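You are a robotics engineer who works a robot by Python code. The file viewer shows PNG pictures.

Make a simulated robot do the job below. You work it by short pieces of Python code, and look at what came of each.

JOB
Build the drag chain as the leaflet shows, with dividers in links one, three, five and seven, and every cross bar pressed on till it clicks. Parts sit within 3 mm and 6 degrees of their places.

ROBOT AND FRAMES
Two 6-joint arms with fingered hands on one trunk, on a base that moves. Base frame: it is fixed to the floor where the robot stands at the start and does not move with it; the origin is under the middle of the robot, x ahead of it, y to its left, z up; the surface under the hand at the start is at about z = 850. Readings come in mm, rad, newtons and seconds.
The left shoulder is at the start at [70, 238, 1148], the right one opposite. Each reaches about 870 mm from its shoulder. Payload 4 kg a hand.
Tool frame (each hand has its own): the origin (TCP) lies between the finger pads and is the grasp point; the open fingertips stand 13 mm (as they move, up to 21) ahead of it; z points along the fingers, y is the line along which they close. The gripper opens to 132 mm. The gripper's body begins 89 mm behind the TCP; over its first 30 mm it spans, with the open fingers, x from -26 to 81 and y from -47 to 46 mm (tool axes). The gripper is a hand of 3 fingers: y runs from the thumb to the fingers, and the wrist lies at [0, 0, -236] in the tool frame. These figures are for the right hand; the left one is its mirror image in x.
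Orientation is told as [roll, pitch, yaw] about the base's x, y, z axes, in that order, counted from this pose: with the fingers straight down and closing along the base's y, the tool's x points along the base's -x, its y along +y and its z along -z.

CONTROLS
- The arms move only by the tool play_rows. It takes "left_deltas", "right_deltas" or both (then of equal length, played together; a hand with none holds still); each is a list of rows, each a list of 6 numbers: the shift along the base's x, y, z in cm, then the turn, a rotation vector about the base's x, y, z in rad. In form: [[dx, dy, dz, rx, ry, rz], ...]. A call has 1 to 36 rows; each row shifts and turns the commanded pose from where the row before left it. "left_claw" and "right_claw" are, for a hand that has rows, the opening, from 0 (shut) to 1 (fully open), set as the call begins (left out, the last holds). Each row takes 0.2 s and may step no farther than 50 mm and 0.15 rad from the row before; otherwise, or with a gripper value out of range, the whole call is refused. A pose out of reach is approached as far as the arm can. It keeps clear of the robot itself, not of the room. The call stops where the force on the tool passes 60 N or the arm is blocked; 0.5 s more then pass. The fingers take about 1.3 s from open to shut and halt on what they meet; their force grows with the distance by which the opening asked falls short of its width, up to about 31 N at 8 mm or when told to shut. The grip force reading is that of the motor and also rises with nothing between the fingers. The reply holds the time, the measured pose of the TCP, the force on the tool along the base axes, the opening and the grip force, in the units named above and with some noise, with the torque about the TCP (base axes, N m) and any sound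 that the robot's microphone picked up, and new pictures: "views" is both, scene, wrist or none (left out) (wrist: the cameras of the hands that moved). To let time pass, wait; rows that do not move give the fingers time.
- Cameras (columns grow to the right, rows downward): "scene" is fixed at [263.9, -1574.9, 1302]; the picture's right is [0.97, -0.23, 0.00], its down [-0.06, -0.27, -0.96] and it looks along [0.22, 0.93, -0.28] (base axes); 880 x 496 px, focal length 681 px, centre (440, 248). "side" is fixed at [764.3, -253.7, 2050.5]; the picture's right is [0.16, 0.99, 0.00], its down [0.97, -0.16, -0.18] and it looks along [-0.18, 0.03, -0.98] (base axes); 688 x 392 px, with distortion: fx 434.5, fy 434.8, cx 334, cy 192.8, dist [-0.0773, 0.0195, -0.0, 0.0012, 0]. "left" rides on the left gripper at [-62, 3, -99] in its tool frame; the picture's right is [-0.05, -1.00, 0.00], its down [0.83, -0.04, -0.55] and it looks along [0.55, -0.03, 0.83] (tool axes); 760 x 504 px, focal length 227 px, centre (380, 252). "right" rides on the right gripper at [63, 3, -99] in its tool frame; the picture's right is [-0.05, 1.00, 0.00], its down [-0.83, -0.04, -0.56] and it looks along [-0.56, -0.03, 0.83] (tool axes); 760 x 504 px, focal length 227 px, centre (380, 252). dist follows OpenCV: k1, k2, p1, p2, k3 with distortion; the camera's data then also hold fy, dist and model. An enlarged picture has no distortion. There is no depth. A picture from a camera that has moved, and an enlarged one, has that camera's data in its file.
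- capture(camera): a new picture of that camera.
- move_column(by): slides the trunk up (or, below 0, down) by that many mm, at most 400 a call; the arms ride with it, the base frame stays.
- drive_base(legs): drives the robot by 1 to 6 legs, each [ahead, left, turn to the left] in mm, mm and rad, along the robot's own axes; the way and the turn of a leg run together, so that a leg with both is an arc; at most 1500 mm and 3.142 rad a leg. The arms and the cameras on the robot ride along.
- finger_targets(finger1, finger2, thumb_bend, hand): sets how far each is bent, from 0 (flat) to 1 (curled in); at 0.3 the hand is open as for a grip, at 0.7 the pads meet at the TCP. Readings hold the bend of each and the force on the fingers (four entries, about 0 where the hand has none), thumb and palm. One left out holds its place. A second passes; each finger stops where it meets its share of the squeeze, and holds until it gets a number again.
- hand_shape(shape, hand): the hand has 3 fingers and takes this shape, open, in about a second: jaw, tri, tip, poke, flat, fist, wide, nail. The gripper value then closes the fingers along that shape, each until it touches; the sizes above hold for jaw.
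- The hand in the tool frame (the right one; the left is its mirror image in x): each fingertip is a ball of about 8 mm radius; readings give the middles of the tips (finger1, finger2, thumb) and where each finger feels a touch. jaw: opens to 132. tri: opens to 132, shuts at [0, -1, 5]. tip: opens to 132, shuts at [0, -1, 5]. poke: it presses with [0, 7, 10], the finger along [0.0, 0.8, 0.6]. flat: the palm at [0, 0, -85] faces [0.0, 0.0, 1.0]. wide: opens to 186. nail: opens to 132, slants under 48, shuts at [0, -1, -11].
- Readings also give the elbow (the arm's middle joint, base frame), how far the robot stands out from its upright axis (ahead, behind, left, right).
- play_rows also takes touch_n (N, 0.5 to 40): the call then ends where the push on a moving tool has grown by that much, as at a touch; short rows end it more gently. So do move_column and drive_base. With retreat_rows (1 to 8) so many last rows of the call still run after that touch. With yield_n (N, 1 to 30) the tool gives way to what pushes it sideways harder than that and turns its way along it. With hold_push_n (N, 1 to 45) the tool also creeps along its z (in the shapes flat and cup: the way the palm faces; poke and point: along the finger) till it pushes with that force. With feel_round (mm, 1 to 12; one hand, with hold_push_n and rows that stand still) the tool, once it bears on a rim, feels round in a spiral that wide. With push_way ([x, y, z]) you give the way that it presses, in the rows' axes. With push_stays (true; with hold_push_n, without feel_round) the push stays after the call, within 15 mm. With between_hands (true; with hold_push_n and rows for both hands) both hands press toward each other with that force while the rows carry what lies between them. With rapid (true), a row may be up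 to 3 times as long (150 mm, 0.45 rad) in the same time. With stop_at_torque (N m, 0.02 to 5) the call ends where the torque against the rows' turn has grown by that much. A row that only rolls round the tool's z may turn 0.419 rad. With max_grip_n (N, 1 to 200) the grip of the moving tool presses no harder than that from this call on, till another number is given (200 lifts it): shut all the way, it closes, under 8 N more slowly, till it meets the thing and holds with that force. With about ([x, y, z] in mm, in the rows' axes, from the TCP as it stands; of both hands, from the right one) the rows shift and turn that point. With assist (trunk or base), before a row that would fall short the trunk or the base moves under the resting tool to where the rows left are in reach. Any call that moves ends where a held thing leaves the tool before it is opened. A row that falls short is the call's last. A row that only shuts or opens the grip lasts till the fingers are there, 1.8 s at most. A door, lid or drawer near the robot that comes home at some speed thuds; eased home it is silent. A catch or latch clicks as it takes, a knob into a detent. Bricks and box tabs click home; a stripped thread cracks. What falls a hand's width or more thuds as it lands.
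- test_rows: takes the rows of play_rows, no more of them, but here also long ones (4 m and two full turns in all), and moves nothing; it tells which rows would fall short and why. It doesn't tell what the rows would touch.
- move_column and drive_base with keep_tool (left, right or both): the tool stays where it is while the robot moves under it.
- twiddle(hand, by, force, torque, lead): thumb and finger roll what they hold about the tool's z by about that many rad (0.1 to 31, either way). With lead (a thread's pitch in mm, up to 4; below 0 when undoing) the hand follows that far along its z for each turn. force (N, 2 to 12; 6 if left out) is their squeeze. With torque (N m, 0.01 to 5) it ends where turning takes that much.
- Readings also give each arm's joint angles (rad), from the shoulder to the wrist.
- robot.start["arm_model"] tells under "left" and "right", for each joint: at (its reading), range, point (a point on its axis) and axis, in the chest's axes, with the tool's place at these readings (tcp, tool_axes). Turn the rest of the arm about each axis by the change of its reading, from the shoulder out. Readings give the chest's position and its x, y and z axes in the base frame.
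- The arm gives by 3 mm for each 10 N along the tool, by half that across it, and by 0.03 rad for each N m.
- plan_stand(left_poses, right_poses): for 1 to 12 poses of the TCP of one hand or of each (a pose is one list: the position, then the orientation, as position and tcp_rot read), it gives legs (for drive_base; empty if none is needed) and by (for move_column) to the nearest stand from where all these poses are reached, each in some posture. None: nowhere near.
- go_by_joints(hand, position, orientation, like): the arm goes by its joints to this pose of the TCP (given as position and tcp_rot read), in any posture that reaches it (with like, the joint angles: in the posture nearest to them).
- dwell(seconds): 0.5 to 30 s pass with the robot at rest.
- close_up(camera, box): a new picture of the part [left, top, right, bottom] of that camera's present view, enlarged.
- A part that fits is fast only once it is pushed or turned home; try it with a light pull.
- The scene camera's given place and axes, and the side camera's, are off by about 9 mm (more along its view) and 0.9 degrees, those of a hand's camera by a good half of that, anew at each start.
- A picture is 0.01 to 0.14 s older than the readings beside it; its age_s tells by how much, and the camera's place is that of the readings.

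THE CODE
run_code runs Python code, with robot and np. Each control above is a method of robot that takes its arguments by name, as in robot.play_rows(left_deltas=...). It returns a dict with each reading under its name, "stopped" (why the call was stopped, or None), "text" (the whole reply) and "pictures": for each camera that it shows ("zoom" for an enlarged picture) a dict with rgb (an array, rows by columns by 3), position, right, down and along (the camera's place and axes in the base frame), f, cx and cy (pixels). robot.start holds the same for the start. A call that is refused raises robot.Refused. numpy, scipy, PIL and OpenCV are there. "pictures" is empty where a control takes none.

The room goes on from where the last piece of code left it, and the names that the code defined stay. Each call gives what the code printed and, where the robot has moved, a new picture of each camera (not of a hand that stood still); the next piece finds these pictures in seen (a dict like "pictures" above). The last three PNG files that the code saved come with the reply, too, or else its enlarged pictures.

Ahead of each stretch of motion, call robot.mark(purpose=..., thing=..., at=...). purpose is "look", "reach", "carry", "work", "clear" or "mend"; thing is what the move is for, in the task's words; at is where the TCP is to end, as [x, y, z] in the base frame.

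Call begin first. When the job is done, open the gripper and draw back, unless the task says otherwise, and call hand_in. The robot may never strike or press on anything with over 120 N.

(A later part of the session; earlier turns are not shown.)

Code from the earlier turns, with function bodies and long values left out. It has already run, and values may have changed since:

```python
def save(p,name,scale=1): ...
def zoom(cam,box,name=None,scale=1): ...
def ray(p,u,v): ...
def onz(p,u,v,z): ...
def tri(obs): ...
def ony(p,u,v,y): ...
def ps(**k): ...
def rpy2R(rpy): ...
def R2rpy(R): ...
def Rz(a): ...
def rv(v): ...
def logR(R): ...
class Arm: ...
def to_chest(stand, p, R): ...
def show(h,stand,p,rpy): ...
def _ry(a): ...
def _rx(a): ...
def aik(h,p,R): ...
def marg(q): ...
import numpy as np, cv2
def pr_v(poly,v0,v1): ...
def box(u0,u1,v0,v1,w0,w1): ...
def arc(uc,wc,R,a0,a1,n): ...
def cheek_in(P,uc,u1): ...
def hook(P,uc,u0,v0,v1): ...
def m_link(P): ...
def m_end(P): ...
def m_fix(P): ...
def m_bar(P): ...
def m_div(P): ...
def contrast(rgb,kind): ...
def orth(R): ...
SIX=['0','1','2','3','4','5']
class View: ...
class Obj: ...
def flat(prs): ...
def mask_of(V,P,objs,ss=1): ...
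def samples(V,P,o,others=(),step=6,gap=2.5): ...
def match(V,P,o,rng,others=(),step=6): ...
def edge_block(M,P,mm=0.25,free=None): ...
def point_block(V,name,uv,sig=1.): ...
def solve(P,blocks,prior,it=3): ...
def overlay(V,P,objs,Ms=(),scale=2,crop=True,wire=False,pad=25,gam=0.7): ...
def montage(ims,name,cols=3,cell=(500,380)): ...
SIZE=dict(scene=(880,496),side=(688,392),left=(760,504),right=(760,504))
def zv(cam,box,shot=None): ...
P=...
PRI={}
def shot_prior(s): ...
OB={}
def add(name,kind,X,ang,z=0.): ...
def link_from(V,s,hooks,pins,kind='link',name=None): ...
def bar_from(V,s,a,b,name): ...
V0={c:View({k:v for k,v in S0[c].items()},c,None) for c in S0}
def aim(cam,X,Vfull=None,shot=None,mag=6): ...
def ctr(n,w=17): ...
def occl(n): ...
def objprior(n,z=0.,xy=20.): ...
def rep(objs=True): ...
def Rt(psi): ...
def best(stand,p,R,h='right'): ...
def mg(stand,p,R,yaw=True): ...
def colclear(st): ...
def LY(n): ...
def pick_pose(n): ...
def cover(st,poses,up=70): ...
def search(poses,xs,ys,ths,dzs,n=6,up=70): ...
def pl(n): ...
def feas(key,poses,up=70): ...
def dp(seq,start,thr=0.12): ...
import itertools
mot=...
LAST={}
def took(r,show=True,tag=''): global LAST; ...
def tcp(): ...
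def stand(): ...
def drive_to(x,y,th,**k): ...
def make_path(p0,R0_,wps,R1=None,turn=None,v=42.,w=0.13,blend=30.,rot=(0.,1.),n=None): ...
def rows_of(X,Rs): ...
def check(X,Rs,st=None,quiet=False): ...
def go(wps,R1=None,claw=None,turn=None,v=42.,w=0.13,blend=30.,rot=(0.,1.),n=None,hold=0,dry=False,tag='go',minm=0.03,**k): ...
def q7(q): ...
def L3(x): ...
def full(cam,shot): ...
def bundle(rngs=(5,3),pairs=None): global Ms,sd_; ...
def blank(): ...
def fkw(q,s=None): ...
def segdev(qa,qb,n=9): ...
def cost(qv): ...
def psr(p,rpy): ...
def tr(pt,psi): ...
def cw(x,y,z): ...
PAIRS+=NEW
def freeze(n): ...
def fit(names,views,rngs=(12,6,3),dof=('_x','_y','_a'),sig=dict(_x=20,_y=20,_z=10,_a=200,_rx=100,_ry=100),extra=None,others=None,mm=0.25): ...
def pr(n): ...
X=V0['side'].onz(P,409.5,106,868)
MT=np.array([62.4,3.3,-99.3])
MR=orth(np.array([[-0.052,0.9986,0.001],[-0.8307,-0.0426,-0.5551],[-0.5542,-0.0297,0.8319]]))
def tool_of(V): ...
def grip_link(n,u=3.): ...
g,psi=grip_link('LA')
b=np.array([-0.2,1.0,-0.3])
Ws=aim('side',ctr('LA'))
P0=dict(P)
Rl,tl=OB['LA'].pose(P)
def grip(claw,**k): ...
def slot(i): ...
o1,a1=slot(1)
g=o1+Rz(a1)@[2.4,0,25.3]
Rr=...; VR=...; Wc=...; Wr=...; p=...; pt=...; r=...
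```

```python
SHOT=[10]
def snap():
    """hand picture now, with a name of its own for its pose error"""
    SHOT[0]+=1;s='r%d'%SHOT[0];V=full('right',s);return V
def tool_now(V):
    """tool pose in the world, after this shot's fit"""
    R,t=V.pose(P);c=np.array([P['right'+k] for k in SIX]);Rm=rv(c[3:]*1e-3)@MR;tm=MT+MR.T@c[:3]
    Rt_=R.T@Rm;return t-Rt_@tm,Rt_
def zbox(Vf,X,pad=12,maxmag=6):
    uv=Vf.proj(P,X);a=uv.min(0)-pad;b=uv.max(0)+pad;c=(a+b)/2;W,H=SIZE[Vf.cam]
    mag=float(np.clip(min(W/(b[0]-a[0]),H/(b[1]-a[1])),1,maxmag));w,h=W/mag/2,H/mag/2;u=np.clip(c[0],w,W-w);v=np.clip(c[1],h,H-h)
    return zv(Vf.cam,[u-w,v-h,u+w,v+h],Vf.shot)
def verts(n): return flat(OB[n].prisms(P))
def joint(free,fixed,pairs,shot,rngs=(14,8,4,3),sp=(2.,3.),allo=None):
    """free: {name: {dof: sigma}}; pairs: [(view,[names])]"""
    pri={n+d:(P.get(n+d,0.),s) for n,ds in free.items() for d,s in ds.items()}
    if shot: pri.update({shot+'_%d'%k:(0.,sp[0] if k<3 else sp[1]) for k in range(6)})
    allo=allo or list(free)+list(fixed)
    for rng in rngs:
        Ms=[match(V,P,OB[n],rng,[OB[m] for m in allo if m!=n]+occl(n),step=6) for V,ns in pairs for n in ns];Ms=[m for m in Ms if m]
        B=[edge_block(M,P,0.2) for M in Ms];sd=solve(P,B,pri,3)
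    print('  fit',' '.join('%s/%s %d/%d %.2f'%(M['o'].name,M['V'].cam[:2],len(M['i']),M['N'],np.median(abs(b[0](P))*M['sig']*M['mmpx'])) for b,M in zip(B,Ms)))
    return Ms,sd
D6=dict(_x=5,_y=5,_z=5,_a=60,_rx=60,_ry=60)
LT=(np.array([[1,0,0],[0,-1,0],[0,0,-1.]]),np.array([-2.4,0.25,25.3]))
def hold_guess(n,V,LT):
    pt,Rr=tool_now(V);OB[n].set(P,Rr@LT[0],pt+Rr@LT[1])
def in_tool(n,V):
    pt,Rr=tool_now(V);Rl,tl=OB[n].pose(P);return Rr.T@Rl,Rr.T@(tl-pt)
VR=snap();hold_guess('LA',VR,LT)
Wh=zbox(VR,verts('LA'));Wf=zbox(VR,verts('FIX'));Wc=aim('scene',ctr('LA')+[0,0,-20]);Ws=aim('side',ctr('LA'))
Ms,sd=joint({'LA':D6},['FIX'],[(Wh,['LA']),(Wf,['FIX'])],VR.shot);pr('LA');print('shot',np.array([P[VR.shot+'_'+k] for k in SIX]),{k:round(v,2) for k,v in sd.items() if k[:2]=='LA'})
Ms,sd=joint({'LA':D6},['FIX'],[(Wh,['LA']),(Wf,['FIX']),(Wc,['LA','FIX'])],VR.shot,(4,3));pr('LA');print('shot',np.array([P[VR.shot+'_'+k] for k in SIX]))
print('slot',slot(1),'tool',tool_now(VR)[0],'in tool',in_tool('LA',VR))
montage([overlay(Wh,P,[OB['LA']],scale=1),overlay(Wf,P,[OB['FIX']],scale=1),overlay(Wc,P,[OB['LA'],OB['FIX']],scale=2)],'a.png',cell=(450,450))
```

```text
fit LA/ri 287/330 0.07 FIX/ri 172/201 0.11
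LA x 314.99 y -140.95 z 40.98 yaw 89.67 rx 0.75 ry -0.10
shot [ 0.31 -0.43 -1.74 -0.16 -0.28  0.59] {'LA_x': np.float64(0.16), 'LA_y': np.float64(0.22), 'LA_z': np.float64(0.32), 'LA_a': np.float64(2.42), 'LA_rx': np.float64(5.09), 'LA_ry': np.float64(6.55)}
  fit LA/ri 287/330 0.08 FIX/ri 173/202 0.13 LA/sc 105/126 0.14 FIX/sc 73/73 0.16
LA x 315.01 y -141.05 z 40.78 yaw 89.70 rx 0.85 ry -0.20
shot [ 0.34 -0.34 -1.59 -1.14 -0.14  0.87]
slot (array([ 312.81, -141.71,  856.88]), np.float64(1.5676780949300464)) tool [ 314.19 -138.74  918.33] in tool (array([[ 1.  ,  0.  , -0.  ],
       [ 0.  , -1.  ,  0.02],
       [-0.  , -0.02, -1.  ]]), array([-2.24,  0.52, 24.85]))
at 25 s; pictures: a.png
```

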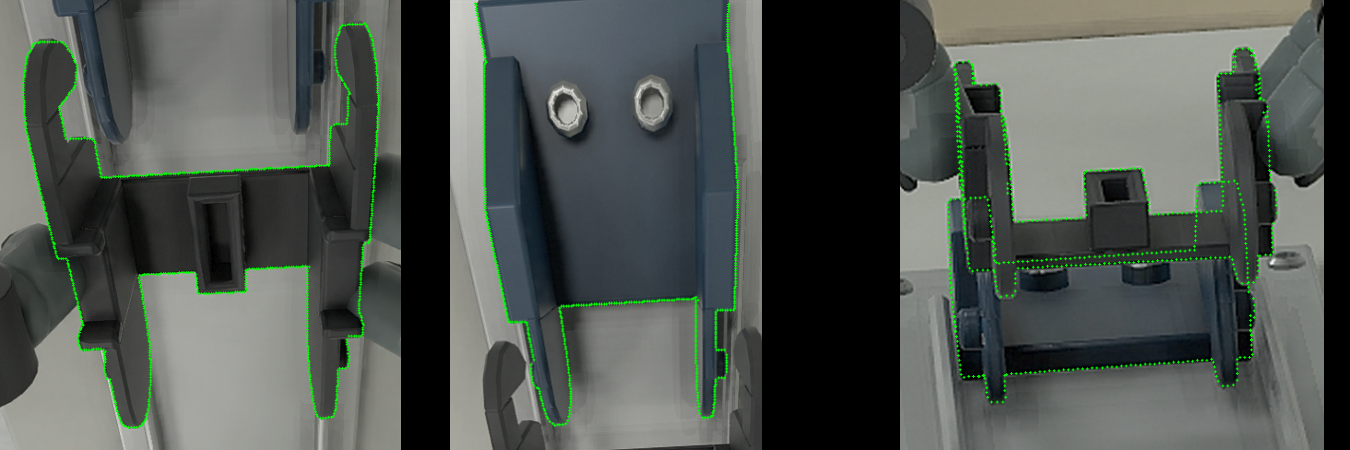

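```python
def corr(n,V,Rg,tg):
    """tool shift and turn that bring held thing n to pose Rg,tg"""
    pt,Rr=tool_now(V);Rl,tl=OB[n].pose(P);Rc=Rg@Rl.T
    return tg+Rc@(pt-tl)-pt,Rc
def lower(d,Rc,first=3.,extra=3.,touch=8.,step=4.5,**k):
    w=logR(Rc);rows=[list(np.r_[d[:2]/20,-first/20,w/2])]*2;rest=-d[2]-first+extra;n=int(np.ceil(rest/step))
    rows+=[[0,0,-rest/n/10,0,0,0]]*n
    return took(robot.play_rows(right_deltas=[[float(x) for x in r] for r in rows],touch_n=touch,**k),tag='lower')
d,Rc=corr('LA',VR,Rz(a1),o1);print(d,logR(Rc));z0=tcp()[0]
robot.mark(purpose='carry',thing='link one',at=L3(tcp()[0]+d))
r=lower(d,Rc);print(tcp()[0]-z0,r['right_moment']);print(r['text'][-300:])
LT=in_tool('LA',VR);VR=snap();hold_guess('LA',VR,LT)
Wh=zbox(VR,verts('LA'));Wf=zbox(VR,verts('FIX'));Wc=aim('scene',ctr('LA'))
Ms,sd=joint({'LA':D6},['FIX'],[(Wh,['LA']),(Wf,['FIX']),(Wc,['LA','FIX'])],VR.shot);pr('LA');print('shot',np.array([P[VR.shot+'_'+k] for k in SIX]),tool_now(VR)[0])
montage([overlay(Wh,P,[OB['LA']],scale=1),overlay(Wc,P,[OB['LA']],scale=2,pad=50)],'a.png',cols=2,cell=(550,450))
```

```text
[ -2.28  -0.65 -36.62] [-0.   -0.01  0.  ]
lower t 27.3 pos [312.2, -140.3, 881.7] rot [0.016, -0.005, -1.574] F [0.7, 0.0, 5.5] w 50.2 g 31.0  {"right joints allow a turn about the tool's z of": [1.92, -3.84]}
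[ -3.9  -1.5 -36. ] [-0.01, 0.01, 0.01]
 turn about the tool's z of: [1.92, -3.84]
trunk travel left (down, up): [-893.0, 47.0]
robot x, y, heading: [-163.8, -73.8, 0.778]
stands out: [401.0, 265.0, 583.0, 488.0]
chest position: [-163.8, -72.2, 1449.5]
chest axes: [[0.7101, 0.7041, -0.0005], [-0.7041, 0.7101, -0.0005], [0.0, 0.0007, 1.0]]
  fit LA/ri 219/266 0.06 FIX/ri 122/137 0.10 LA/sc 96/104 0.10 FIX/sc 64/79 0.15
LA x 312.69 y -142.57 z 3.88 yaw 89.70 rx 0.05 ry -0.65
shot [-1.3   0.78 -0.64 -1.54 -1.45  0.37] [ 311.69 -140.03  881.24]
at 27 s; pictures: scene, right, side, a.png
```

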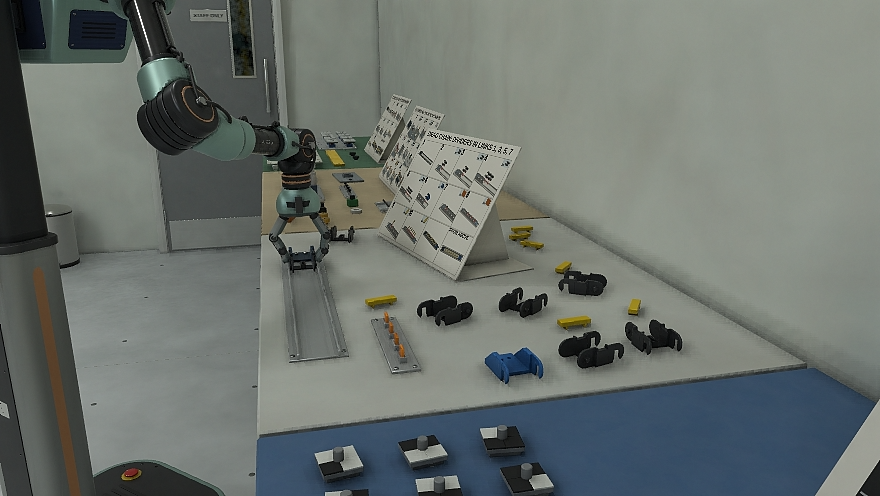

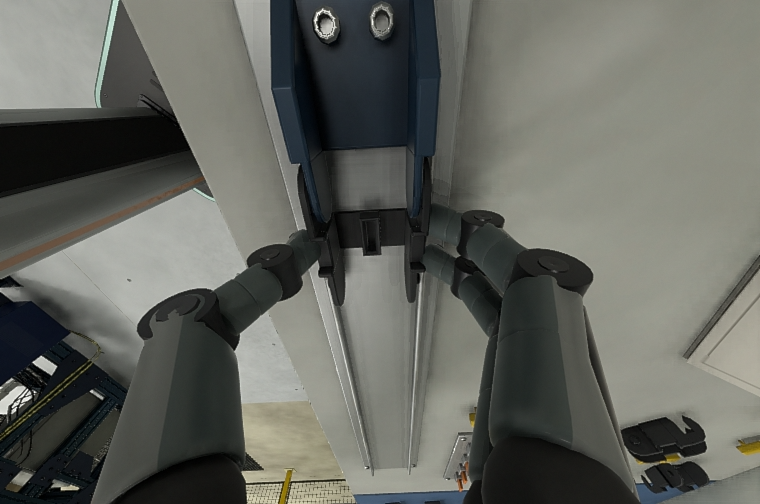

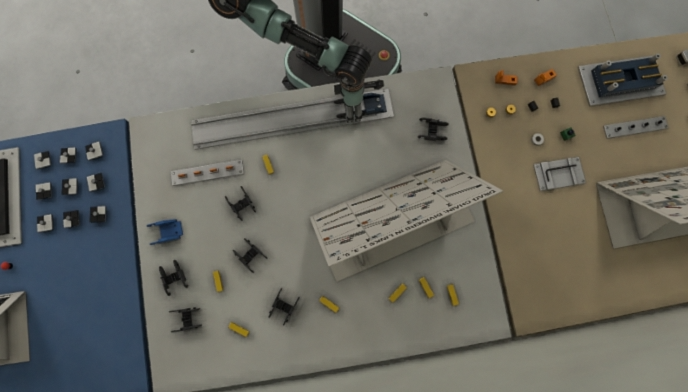

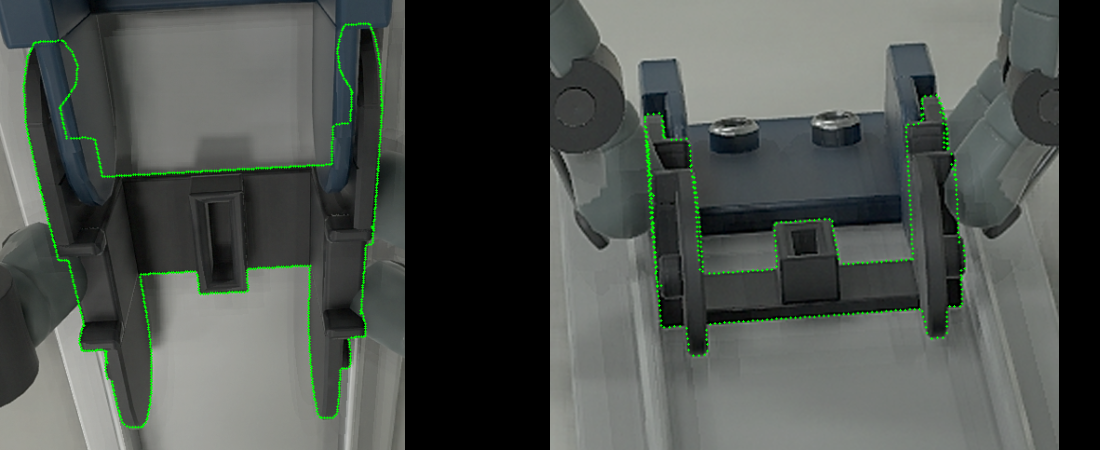

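```python
robot.mark(purpose='work',thing='link one',at=L3(tcp()[0]))
r=took(robot.play_rows(right_deltas=[[0,0.07,-0.1,0,0,0]]+[[0,0,-0.15,0,0,0]]*3+[[0.]*6]),tag='press');print(r['right_moment'])
VR=snap();hold_guess('LA',VR,LT)
Wh=zbox(VR,verts('LA'));Wf=zbox(VR,verts('FIX'));Wc=aim('scene',ctr('LA'))
Ms,sd=joint({'LA':D6},['FIX'],[(Wh,['LA']),(Wf,['FIX']),(Wc,['LA','FIX'])],VR.shot);pr('LA');print('shot',np.array([P[VR.shot+'_'+k] for k in SIX]),tool_now(VR)[0],in_tool('LA',VR)[1])
blank()
```

```text
press t 28.3 pos [311.9, -137.8, 880.0] rot [0.018, -0.005, -1.574] F [0.3, -3.7, 16.9] w 50.3 g 30.6  {"right joints allow a turn about the tool's z of": [1.92, -3.84]}
[-0.03, 0.04, -0.02]
  fit LA/ri 215/263 0.05 FIX/ri 128/142 0.10 LA/sc 92/106 0.10 FIX/sc 65/79 0.17
LA x 312.58 y -141.43 z 3.86 yaw 89.79 rx 0.07 ry -0.59
shot [-0.6   0.14  1.09 -1.99 -0.38 -1.54] [ 311.56 -138.74  880.48] [-2.42  0.55 23.94]
at 28 s; pictures: scene, side
```

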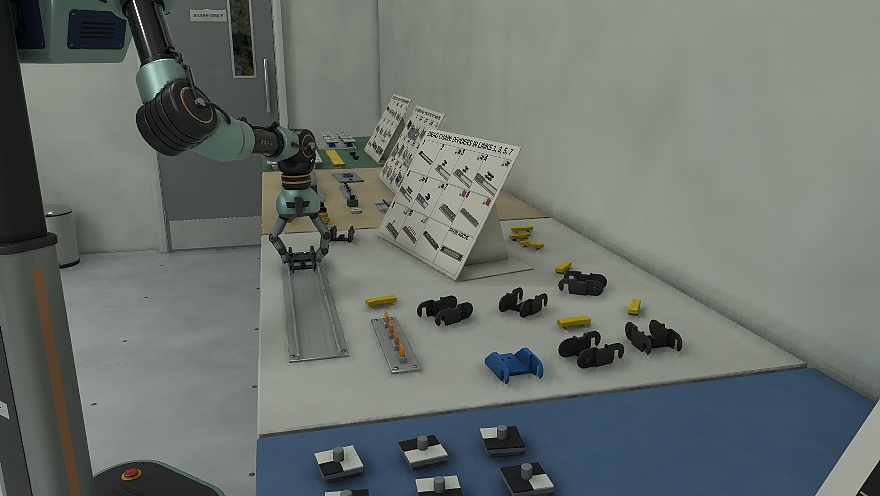

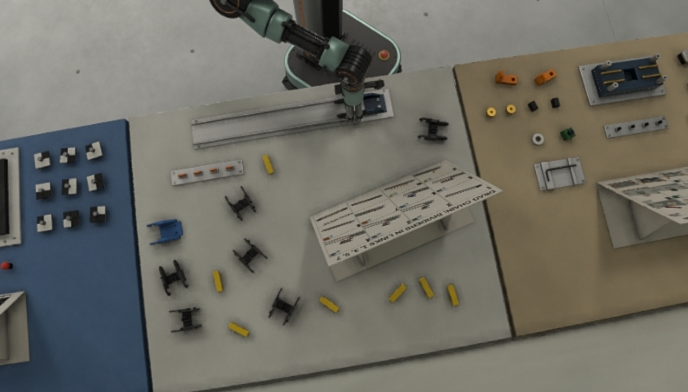

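```python
r=took(robot.play_rows(right_deltas=[[0,0,0.35,0,0,0]]*2+[[0,0,0.25,0,0,0]]+[[0.]*6]*2),tag='pull');print(r['right_moment'])
VR=snap();hold_guess('LA',VR,LT)
Wh=zbox(VR,verts('LA'));Wf=zbox(VR,verts('FIX'));Wc=aim('scene',ctr('LA'))
Ms,sd=joint({'LA':D6},['FIX'],[(Wh,['LA']),(Wf,['FIX']),(Wc,['LA','FIX'])],VR.shot);pr('LA');print('shot',np.array([P[VR.shot+'_'+k] for k in SIX]),tool_now(VR)[0],in_tool('LA',VR)[1])
blank()
```

```text
pull t 29.4 pos [311.6, -139.6, 883.3] rot [0.015, -0.005, -1.575] F [0.5, 0.1, -0.4] w 50.3 g 31.4  {"right joints allow a turn about the tool's z of": [1.92, -3.84]}
[-0.02, 0.01, 0.02]
  fit LA/ri 220/264 0.06 FIX/ri 126/143 0.08 LA/sc 93/115 0.09 FIX/sc 66/81 0.13
LA x 312.24 y -141.56 z 5.75 yaw 89.61 rx 0.09 ry -0.61
shot [-0.37  0.64  0.5  -1.54 -1.29  0.42] [ 311.29 -138.99  883.12] [-2.3   0.53 24.69]
at 29 s; pictures: scene, side
```

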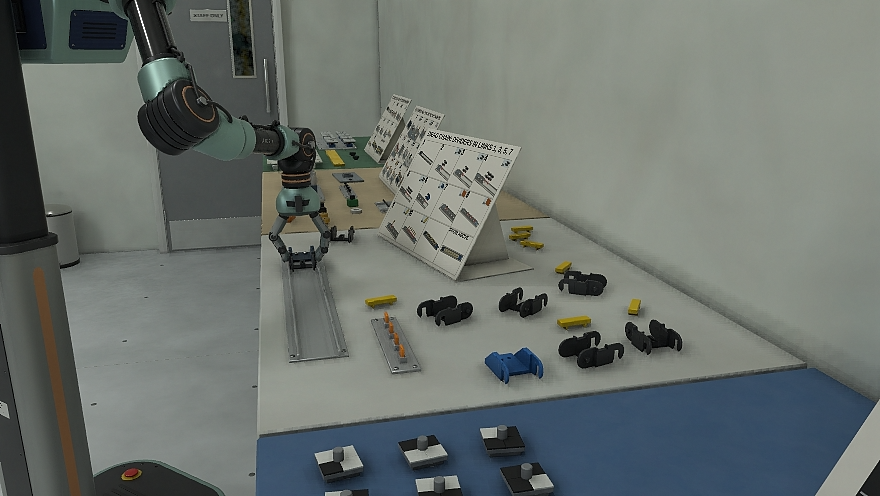

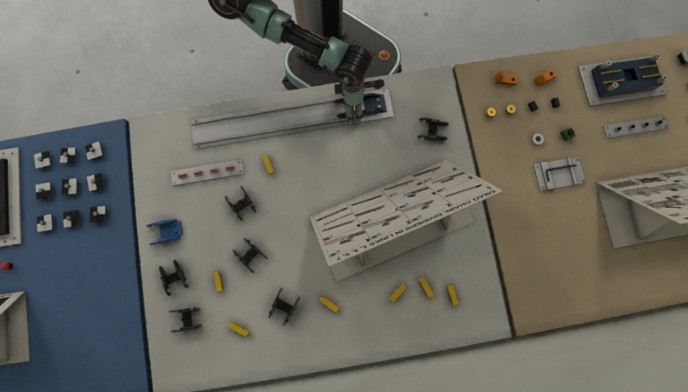

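```python
r=took(robot.play_rows(right_deltas=[[0.04,0,-0.3,0,0,0]]+[[0,-0.015,-0.25,0,0,0]]*5+[[0.]*6]*2),tag='press');print(r['right_moment'])
VR=snap();hold_guess('LA',VR,LT)
Wh=zbox(VR,verts('LA'));Wf=zbox(VR,verts('FIX'));Wc=aim('scene',ctr('LA'))
Ms,sd=joint({'LA':D6},['FIX'],[(Wh,['LA']),(Wf,['FIX']),(Wc,['LA','FIX'])],VR.shot);pr('LA');print('shot',np.array([P[VR.shot+'_'+k] for k in SIX]),tool_now(VR)[0],in_tool('LA',VR)[1])
print([k for k in r if not k.startswith(('left','right'))])
blank()
```

```text
press t 31.1 pos [311.6, -139.3, 879.3] rot [0.019, -0.004, -1.574] F [-1.3, -6.4, 29.1] w 51.0 g 31.0  {"right joints allow a turn about the tool's z of": [1.92, -3.84]}
[-0.02, 0.01, -0.01]
  fit LA/ri 220/269 0.06 FIX/ri 119/132 0.09 LA/sc 91/117 0.09 FIX/sc 65/80 0.16
LA x 312.34 y -141.95 z 3.84 yaw 89.71 rx 0.03 ry -0.58
shot [-0.69 -0.32 -0.56 -1.9  -1.45  0.78] [ 310.96 -139.16  879.53] [-2.54  0.86 23.01]
['stopped', 'text', 'clock', 'trunk travel left (down, up)', 'robot x, y, heading', 'stands out', 'chest position', 'chest axes', 'pictures']
at 31 s; pictures: scene, right, left, side
```

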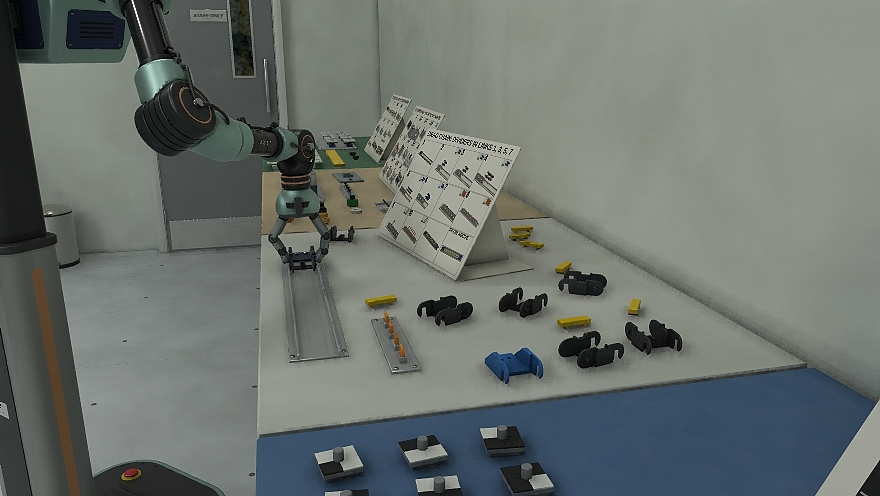

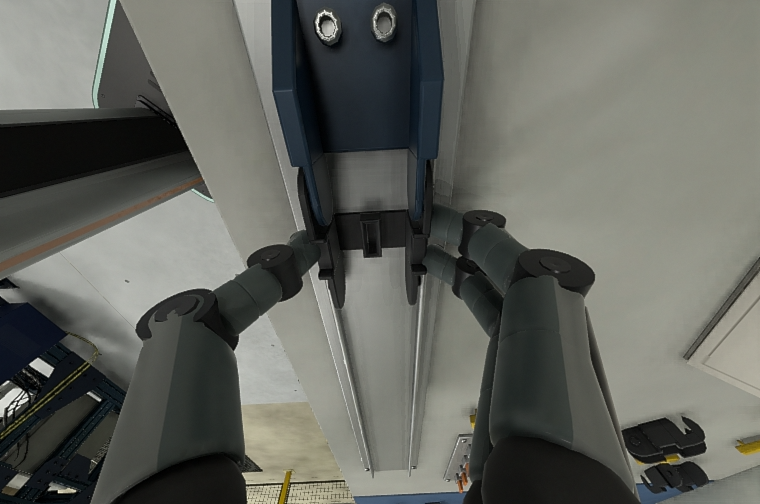

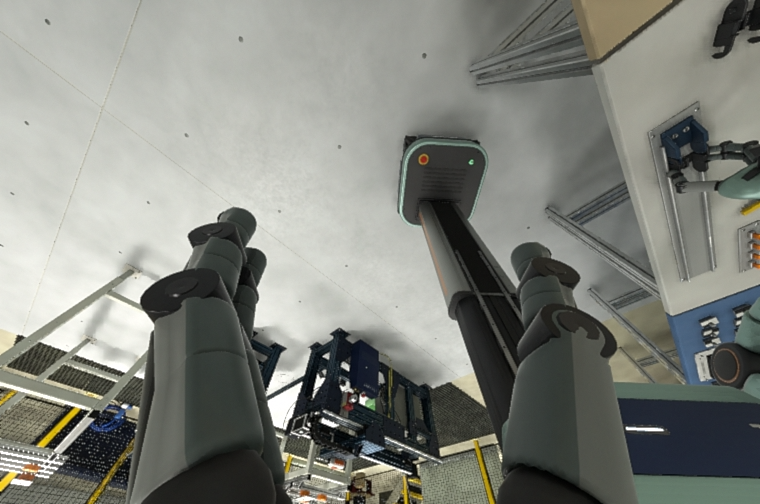

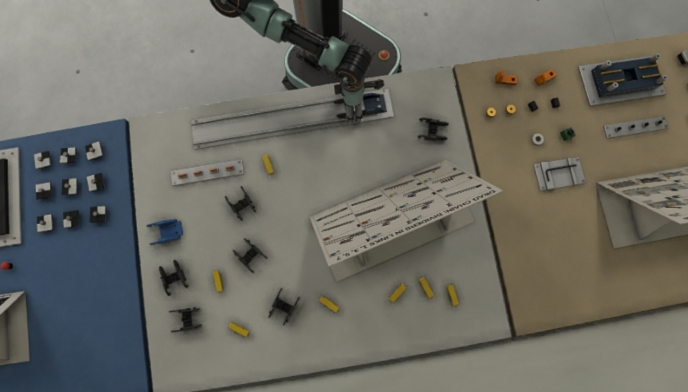

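```python
def go2(wps,R1=None,claw=None,pre=(),**k):
    """as go, with rows played first (to let the fingers open)"""
    kk={a:k.pop(a) for a in list(k) if a in('turn','v','w','blend','rot','n')};tag=k.pop('tag','go');hold=k.pop('hold',0);minm=k.pop('minm',0.03)
    p,R=tcp();p=p+sum([np.array(r[:3])*10 for r in pre],np.zeros(3))
    X,Rs=make_path(p,R,wps,R1,**kk);rows=[list(map(float,r)) for r in pre]+rows_of(X,Rs)+[[0.]*6]*hold
    m=check(X,Rs,quiet=True)
    if m<minm: check(X,Rs);raise RuntimeError('path margin %.2f'%m)
    if claw is not None: k['right_claw']=claw
    while rows:
        r=took(robot.play_rows(right_deltas=rows[:36],**k),tag=tag+'(m%.2f)'%m);rows=rows[36:]
        if r['stopped']: raise RuntimeError('stopped: '+str(r['stopped']))
    return r
mot=mot.replace("known=('left_'","known=('right joints','left joints','left_'");exec(mot.replace("LAST={}\nLOG=[]\n",""))
def yaw_now(): return LAST['right_tcp_rot'][2]
def turn_to(psi,pos,st=None):
    """yaw change that ends at psi with the wrist roll inside its range"""
    q1=best(st or stand(),pos,Rt(psi))[0];q0=LAST['right_joint angles'][6];d=(psi-yaw_now()+np.pi)%(2*np.pi)-np.pi
    return min([d,d-2*np.pi,d+2*np.pi],key=lambda x:abs(q0-x-q1[5]))
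PIC=[]
def look_at(n,rngs=(16,9,4,3),dof=dict(_x=8,_y=8,_z=3,_a=100),grow=14,allo=None):
    """thing n as the hand camera sees it, in this shot's own frame"""
    V=snap();W=zbox(V,verts(n),pad=grow);keep={k:P.get(k) for k in [n+d for d in dof]}
    Ms,sd=joint({n:dof},[],[(W,[n])],None,rngs,allo=allo);good=sum(len(M['i']) for M in Ms)/max(1,sum(M['N'] for M in Ms))
    err=np.median(abs(edge_block(Ms[0],P,0.2)[0](P))*Ms[0]['sig']*Ms[0]['mmpx']) if Ms else 9
    Rl,tl=OB[n].pose(P);PIC.append(overlay(W,P,[OB[n]],scale=1,crop=False));mv=np.array([P[n+d]-(keep[n+d] or 0) for d in dof])
    for k,v in keep.items(): P[k]=v or 0.
    print('  seen',n,'moved',mv)
    if good<0.4 or err>0.3: raise RuntimeError('poor fit of %s: %.2f %.2f'%(n,good,err))
    return V,W,Rl,tl
def flush(cell=(400,265),cols=4):
    if PIC: montage(PIC,'a.png',cols=min(cols,len(PIC)),cell=cell)
    else: blank()
    PIC.clear()
robot.mark(purpose='clear',thing='link one',at=L3(tcp()[0]+[0,0,50]))
took(robot.play_rows(right_deltas=[[0,0.04,0.55,0,0,0]]*2),tag='ease')
g,psi=grip_link('LB');hv=g+[0,0,36];p,R=tcp()
grip(0.56)
robot.mark(purpose='reach',thing='link two',at=L3(g))
go2([p+[0,0,62],hv+[0,0,25],hv],Rt(psi),turn=turn_to(psi,hv),v=30,w=0.145,blend=[30,20],rot=(0.1,0.95),hold=1)
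V,W,Rl,tl=look_at('LB');flush()
```

```text
ease t 31.9 pos [312.9, -139.4, 879.3] rot [0.015, -0.005, -1.577] F [1.5, -1.6, 4.5] w 50.6 g 31.1  
grip t 33.6 pos [313.2, -139.8, 879.8] rot [0.015, -0.003, -1.577] F [0.2, 0.0, 0.5] w 73.2 g 0.1  
go(m0.25) t 39.6 pos [415.9, 81.8, 911.0] rot [0.002, 0.003, 1.268] F [1.4, 1.0, -0.9] w 73.1 g 0.1  
  fit LB/ri 263/317 0.06
  seen LB moved [ 0.55 -0.36  0.29  2.91]
at 40 s; pictures: scene, right, left, side, a.png
```

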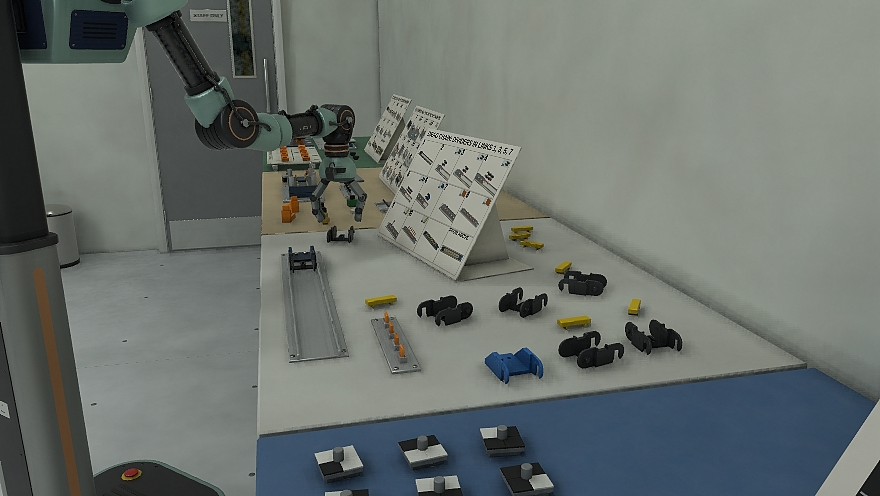

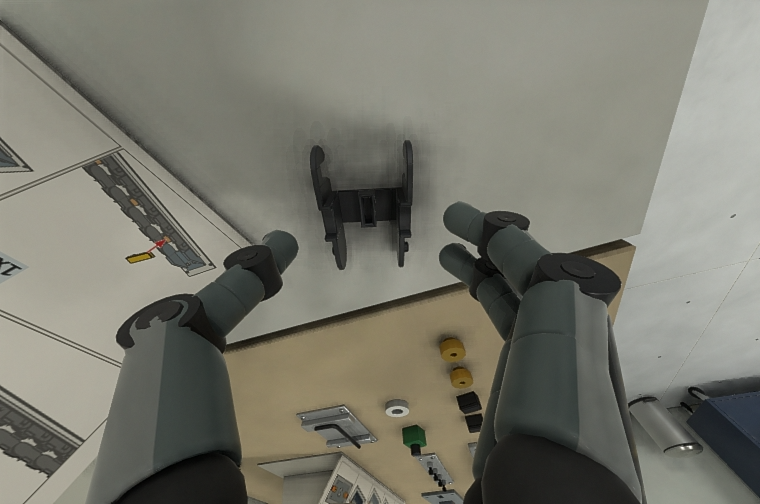

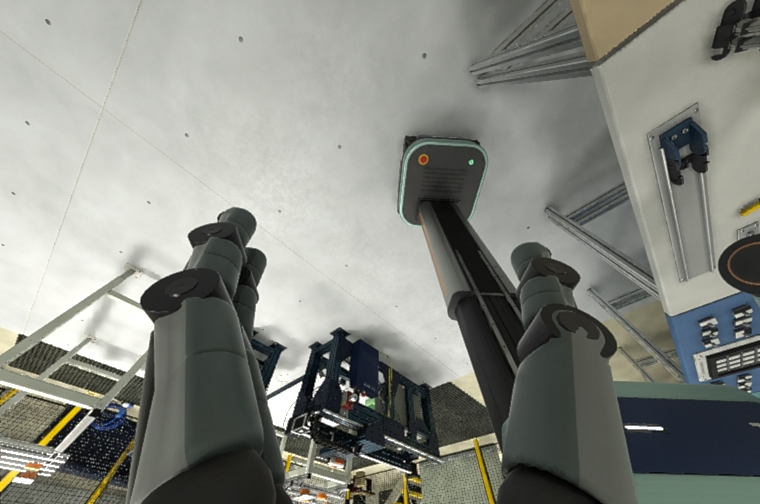

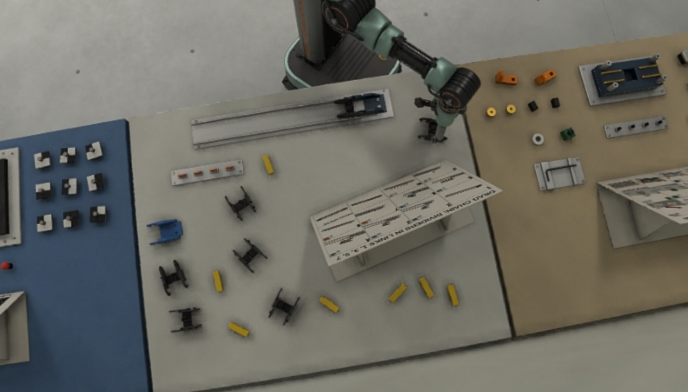

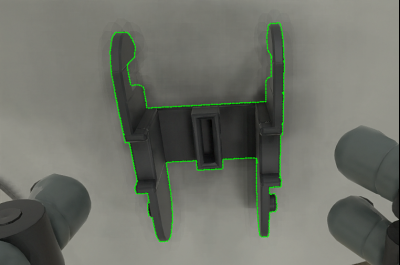

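```python
def legclear(st):
    pts=np.array([(x,y) for x in range(265,700,20) for y in(135,-750)]+[(265,y) for y in(175,240,-790,-840)],float)
    L=abs((pts-st[:2])@Rz(st[2])[:2,:2])-[237,212];return np.linalg.norm(np.maximum(L,0),axis=1).min()
def colclear(st):
    c=np.array([[-55,95],[-55,-95],[-200,95],[-200,-95]])@Rz(st[2])[:2,:2].T+st[:2]
    return 230-c[:,0].max()
def pl(n): o,a=slot(n);return (o+[0,2.4,25.],-np.pi/2)
def mg(stand,p,R,yaw=True):
    q,el=best(stand,p,R)
    if q is None: return -1
    m=marg(q);m[2]=min(m[2],q[2]-0.42);m[1]=min(m[1],1.1-q[1])
    return m.min() if yaw else m[:5].min()
ST=[(x,y,np.radians(th),1449) for th in (0,15,30,45) for x in range(-200,251,25) for y in range(-600,101,25) if colclear((x,0,np.radians(th)))>=40 and legclear(np.array((x,y,np.radians(th))))>45]
STa=np.array(ST);print(len(ST));FE={}
for n in 'LC LD LE LF LG END'.split(): feas(n,[pick_pose(n)],55)
for i in range(2,9): feas('p%d'%i,[pl(i)],55)
print({k:(int((v>0.1).sum()),float(v.max().round(2))) for k,v in FE.items()})
D=np.linalg.norm(STa[:,None,:2]-STa[None,:,:2],axis=2)/400+abs(STa[:,None,2]-STa[None,:,2])/0.7;D=np.where(D>0,D+1.0,0)
res=[]
for perm in itertools.permutations('LC LD LE LF LG'.split()):
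    seq=['p2']+sum([[n,'p%d'%(i+3)] for i,n in enumerate(perm)],[])+['END','p8']
    tot,path=dp(seq,np.array(stand()[:3]),0.1);res.append((tot,seq,path))
res.sort(key=lambda r:r[0])
for tot,seq,path in res[:4]:
    print(round(tot,2),[(k,int(ST[i][0]),int(ST[i][1]),round(np.degrees(ST[i][2])),float(FE[k][i].round(2))) for k,i in zip(seq,path)])
print([best(stand(),pl(2)[0]+[0,0,dz],Rt(-np.pi/2))[0] for dz in(0,37,50)])
blank()
```

```text
1494
{'LC': (558, 0.47), 'LD': (327, 0.47), 'LE': (203, 0.47), 'LF': (6, 0.18), 'LG': (63, 0.46), 'END': (95, 0.37), 'p2': (267, 0.45), 'p3': (304, 0.44), 'p4': (334, 0.44), 'p5': (370, 0.44), 'p6': (411, 0.45), 'p7': (435, 0.46), 'p8': (443, 0.47)}
7.93 [('p2', -125, -100, 30, 0.27), ('LC', -125, -100, 30, 0.13), ('p3', -125, -100, 30, 0.42), ('LG', 125, -200, 30, 0.11), ('p4', 25, -200, 30, 0.18), ('LD', 25, -200, 30, 0.31), ('p5', 25, -200, 30, 0.15), ('LE', 50, -300, 30, 0.11), ('p6', 50, -300, 30, 0.14), ('LF', 100, -525, 45, 0.12), ('p7', -100, -550, 45, 0.2), ('END', -100, -550, 45, 0.12), ('p8', -100, -550, 45, 0.26)]
7.93 [('p2', -125, -100, 30, 0.27), ('LC', -125, -100, 30, 0.13), ('p3', -125, -100, 30, 0.42), ('LG', 125, -200, 30, 0.11), ('p4', 25, -200, 30, 0.18), ('LD', 25, -200, 30, 0.31), ('p5', 25, -200, 30, 0.15), ('LF', 175, -475, 30, 0.12), ('p6', 50, -300, 30, 0.14), ('LE', 50, -300, 30, 0.11), ('p7', 50, -300, 30, 0.12), ('END', 0, -425, 30, 0.12), ('p8', 0, -425, 30, 0.21)]
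8.05 [('p2', -175, -275, 45, 0.22), ('LC', -175, -275, 45, 0.1), ('p3', -175, -275, 45, 0.28), ('LF', 100, -525, 45, 0.12), ('p4', -50, -350, 45, 0.13), ('LD', -50, -350, 45, 0.28), ('p5', -50, -350, 45, 0.27), ('LG', 100, -300, 45, 0.3), ('p6', 50, -300, 30, 0.14), ('LE', 50, -300, 30, 0.11), ('p7', 50, -300, 30, 0.12), ('END', 0, -425, 30, 0.12), ('p8', 0, -425, 30, 0.21)]
8.24 [('p2', 25, -100, 30, 0.11), ('LD', 25, -100, 30, 0.17), ('p3', 25, -100, 30, 0.15), ('LG', 125, -200, 30, 0.11), ('p4', -25, -225, 30, 0.21), ('LC', -25, -225, 30, 0.16), ('p5', -25, -225, 30, 0.23), ('LE', 50, -300, 30, 0.11), ('p6', 50, -300, 30, 0.14), ('LF', 100, -525, 45, 0.12), ('p7', -100, -550, 45, 0.2), ('END', -100, -550, 45, 0.12), ('p8', -100, -550, 45, 0.26)]
[array([-0.62,  0.84,  1.89,  0.71, -1.19,  1.04]), array([-0.71,  1.05,  2.01,  0.81, -1.13,  1.2 ]), array([-0.75,  1.15,  2.05,  0.86, -1.08,  1.28])]
at 40 s; pictures: none, as the robot has not moved
```

```python
def descend_on(n,gl,seen_=None,tol=(3.,3.),v=12):
    """from the hover: aim at grip point gl (thing's frame), go down, and look again before closing"""
    V,W,Rl,tl=seen_ or look_at(n);pt,Rr=tool_now(V);psi=np.arctan2(Rl[1,0],Rl[0,0])
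    cur=R2rpy(Rr)[2];psi=psi+np.pi*np.round((cur-psi)/np.pi)
    d=tl+Rl@gl-pt;p,R=tcp();Rg=Rt(psi)@Rr.T@R;print('  shift',d,'turn',logR(Rg@R.T))
    go2([p+[d[0],d[1],0.3*d[2]],p+d],Rg,v=v,blend=8,rot=(0,0.5))
    V,W,Rl,tl=look_at(n);pt,Rr=tool_now(V);e=Rr.T@(tl+Rl@gl-pt);print('  grip point in tool',e)
    if abs(e[0])>tol[0] or abs(e[1])>tol[1] or abs(e[2])>3: raise RuntimeError('not centred')
    return Rr.T@Rl,Rr.T@(tl-pt)
def carry_hover(n,i,LT,lift=55,via=(),name=''):
    o,a=slot(i);Rg=Rz(a)@LT[0].T;psi=R2rpy(Rg)[2];g=o-Rt(psi)@LT[1];hv=g+[0,0,37];p,R=tcp();zc=P['zt']+25+lift
    robot.mark(purpose='carry',thing=name,at=L3(g))
    w=([np.r_[p[:2],zc]] if p[2]<zc-10 else [])+list(via)+[np.r_[hv[:2],zc],hv]
    return go2(w,Rt(psi),turn=turn_to(psi,hv),v=35,w=0.145,blend=[28]*(len(w)-2)+[15],rot=(0.12 if p[2]<zc-10 else 0.,0.92),hold=1)
CH=['FIX']
def measure_held(n,LT,refs,scene=True,rngs=(14,8,4,3),free={}):
    V=snap();hold_guess(n,V,LT);Wh=zbox(V,verts(n));pairs=[(Wh,[n])]+[(zbox(V,verts(m)),[m]) for m in refs]
    Ms,sd=joint({n:D6,**free},refs,pairs,V.shot,rngs,allo=CH+[n]);pr(n)
    PIC.append(overlay(Wh,P,[OB[n]],scale=1));PIC.append(overlay(pairs[1][0],P,[OB[refs[0]]],scale=1))
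    if scene:
        Wc=aim('scene',ctr(n)+[0,0,-10]);Ms,sd=joint({n:D6,**free},refs,pairs+[(Wc,[n]+refs[:1])],V.shot,(5,3),allo=CH+[n]);pr(n);PIC.append(overlay(Wc,P,[OB[n]],scale=2,pad=50))
    print('  shot',np.array([P[V.shot+'_'+k] for k in SIX]))
    return V
def settle_pose(n,views,dof=dict(_x=2,_y=2,_a=30)):
    P[n+'_z']=P['FIX_z'];P[n+'_rx']=P[n+'_ry']=0.
    joint({n:dof},[],[(W,[n]) for W in views],None,(6,3),allo=CH);pr(n)
freeze('LA') if False else None
CH.append('LA');settle_pose('LA',[aim('side',ctr('LA')),aim('scene',ctr('LA'))])
PAIRS.append((W,['LB']));PRI.update({V.shot+'_%d'%k:(0.,0.8 if k<3 else 1.3) for k in range(6)});freeze('LB')
try:
    LT=descend_on('LB',np.array([3.,0,25]),(V,W,Rl,tl))
    r=grip(0.);assert 48<r['right_grip_width']<58
    carry_hover('LB',2,LT,name='link two')
    VR=measure_held('LB',LT,['LA']);print(slot(2))
finally: flush()
```

```text
fit LA/si 76/103 0.15 LA/sc 91/95 0.17
LA x 313.03 y -141.65 z 4.18 yaw 89.53 rx 0.00 ry 0.00
  shift [  1.39  -2.76 -33.83] turn [ 0. -0.  0.]
go(m0.33) t 40.8 pos [416.3, 79.3, 877.8] rot [-0.004, -0.006, 1.265] F [0.1, -0.4, 0.6] w 73.1 g 0.0  
  fit LB/ri 270/328 0.06
  seen LB moved [-0.74 -0.32 -1.28 -0.99]
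  grip point in tool [-0.02  0.04 -0.03]
grip t 42.4 pos [416.3, 79.3, 877.8] rot [-0.004, -0.006, 1.265] F [-0.3, -0.4, 0.5] w 50.2 g 30.9  
go(m0.28) t 48.5 pos [315.5, -196.2, 919.2] rot [-0.003, -0.001, -1.567] F [0.7, -0.3, 0.0] w 50.2 g 31.3  
  fit LB/ri 282/332 0.07 LA/ri 213/252 0.12
LB x 315.68 y -198.98 z 41.61 yaw 90.35 rx 0.57 ry -0.76
  fit LB/ri 282/333 0.06 LA/ri 206/244 0.09 LB/sc 65/80 0.13 LA/sc 76/76 0.25
LB x 315.60 y -198.96 z 42.07 yaw 90.21 rx 0.64 ry -0.94
  shot [-0.63 -0.33 -0.17  0.86 -1.11 -0.66]
(array([ 312.63, -197.71,  856.88]), np.float64(1.5676780949300464))
at 49 s; pictures: scene, right, side, a.png
```

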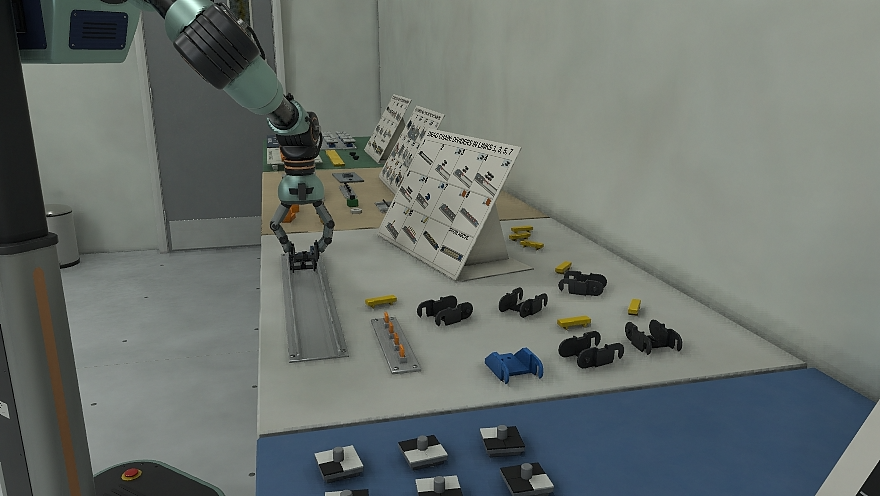

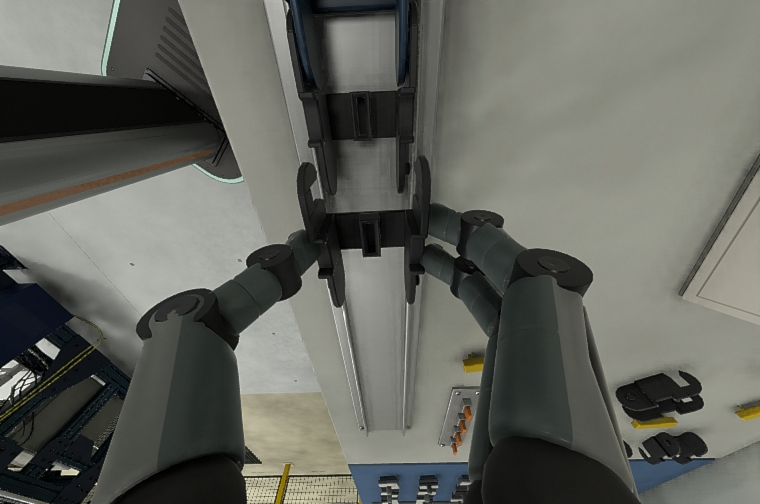

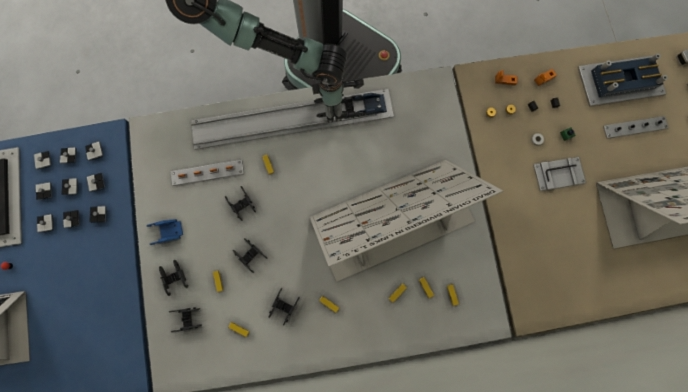

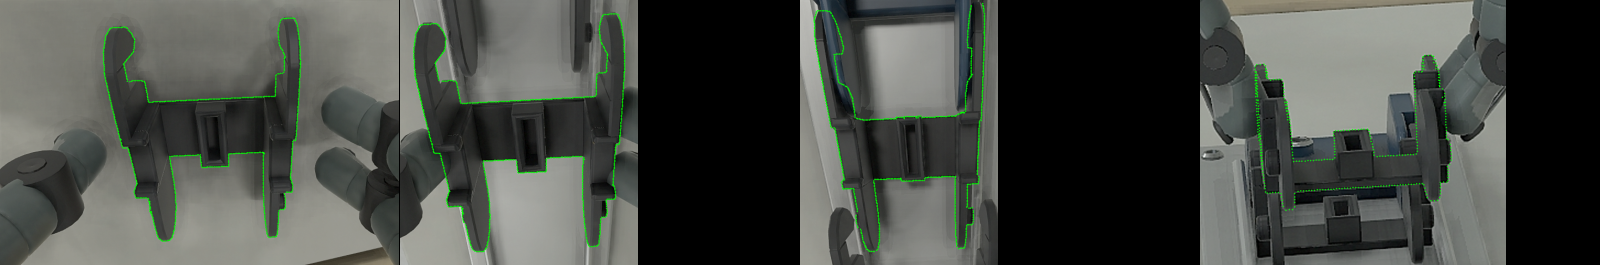

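```python
def goal_link(i):
    o,a=slot(i);pin=OB[CH[-1]].world(P,np.array([-28.,0,0]));nom=o+Rz(a)@[28,0,0];e=pin-nom
    o=o+[0.7*e[0],np.sign(e[1])*max(0,abs(e[1])-0.4),0];o[2]=P['zt']+P['FIX_z']-0.3
    Q=Rz(a);T=rv([0,-0.010,0]);c=np.array([0,0,20.]);return Q@T,o+Q@(c-T@c)
def seat_link(n,i,V,name):
    Rg,tg=goal_link(i);d,Rc=corr(n,V,Rg,tg);print('  corr',d,logR(Rc));LT=in_tool(n,V)
    assert np.linalg.norm(d[:2])<6 and -43<d[2]<-33
    robot.mark(purpose='carry',thing=name,at=L3(tcp()[0]+d))
    r=lower(d,Rc,extra=2.5,touch=7.)
    V=measure_held(n,LT,[CH[-1]],scene=False);print('  goal',tg)
    return V,LT
try: VR,LT=seat_link('LB',2,VR,'link two')
finally: flush()
```

```text
corr [ -2.93   1.29 -38.23] [-0.01 -0.01 -0.01]
lower t 51.5 pos [312.6, -193.1, 880.7] rot [0.013, -0.006, -1.576] F [-0.1, 0.4, 0.3] w 50.7 g 30.6 STOP:stopped in row 11 (right hand): the force on the tool changed by as much as was asked; the commanded pose now lies on the row's line, as far along as the tool got 
  fit LB/ri 223/267 0.05 LA/ri 171/191 0.05
LB x 312.68 y -197.55 z 4.14 yaw 89.60 rx 0.05 ry -0.29
  shot [-0.19  0.74  0.11  0.63  0.72 -1.54]
  goal [ 312.69 -197.51  856.58]
at 52 s; pictures: scene, right, side, a.png
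```

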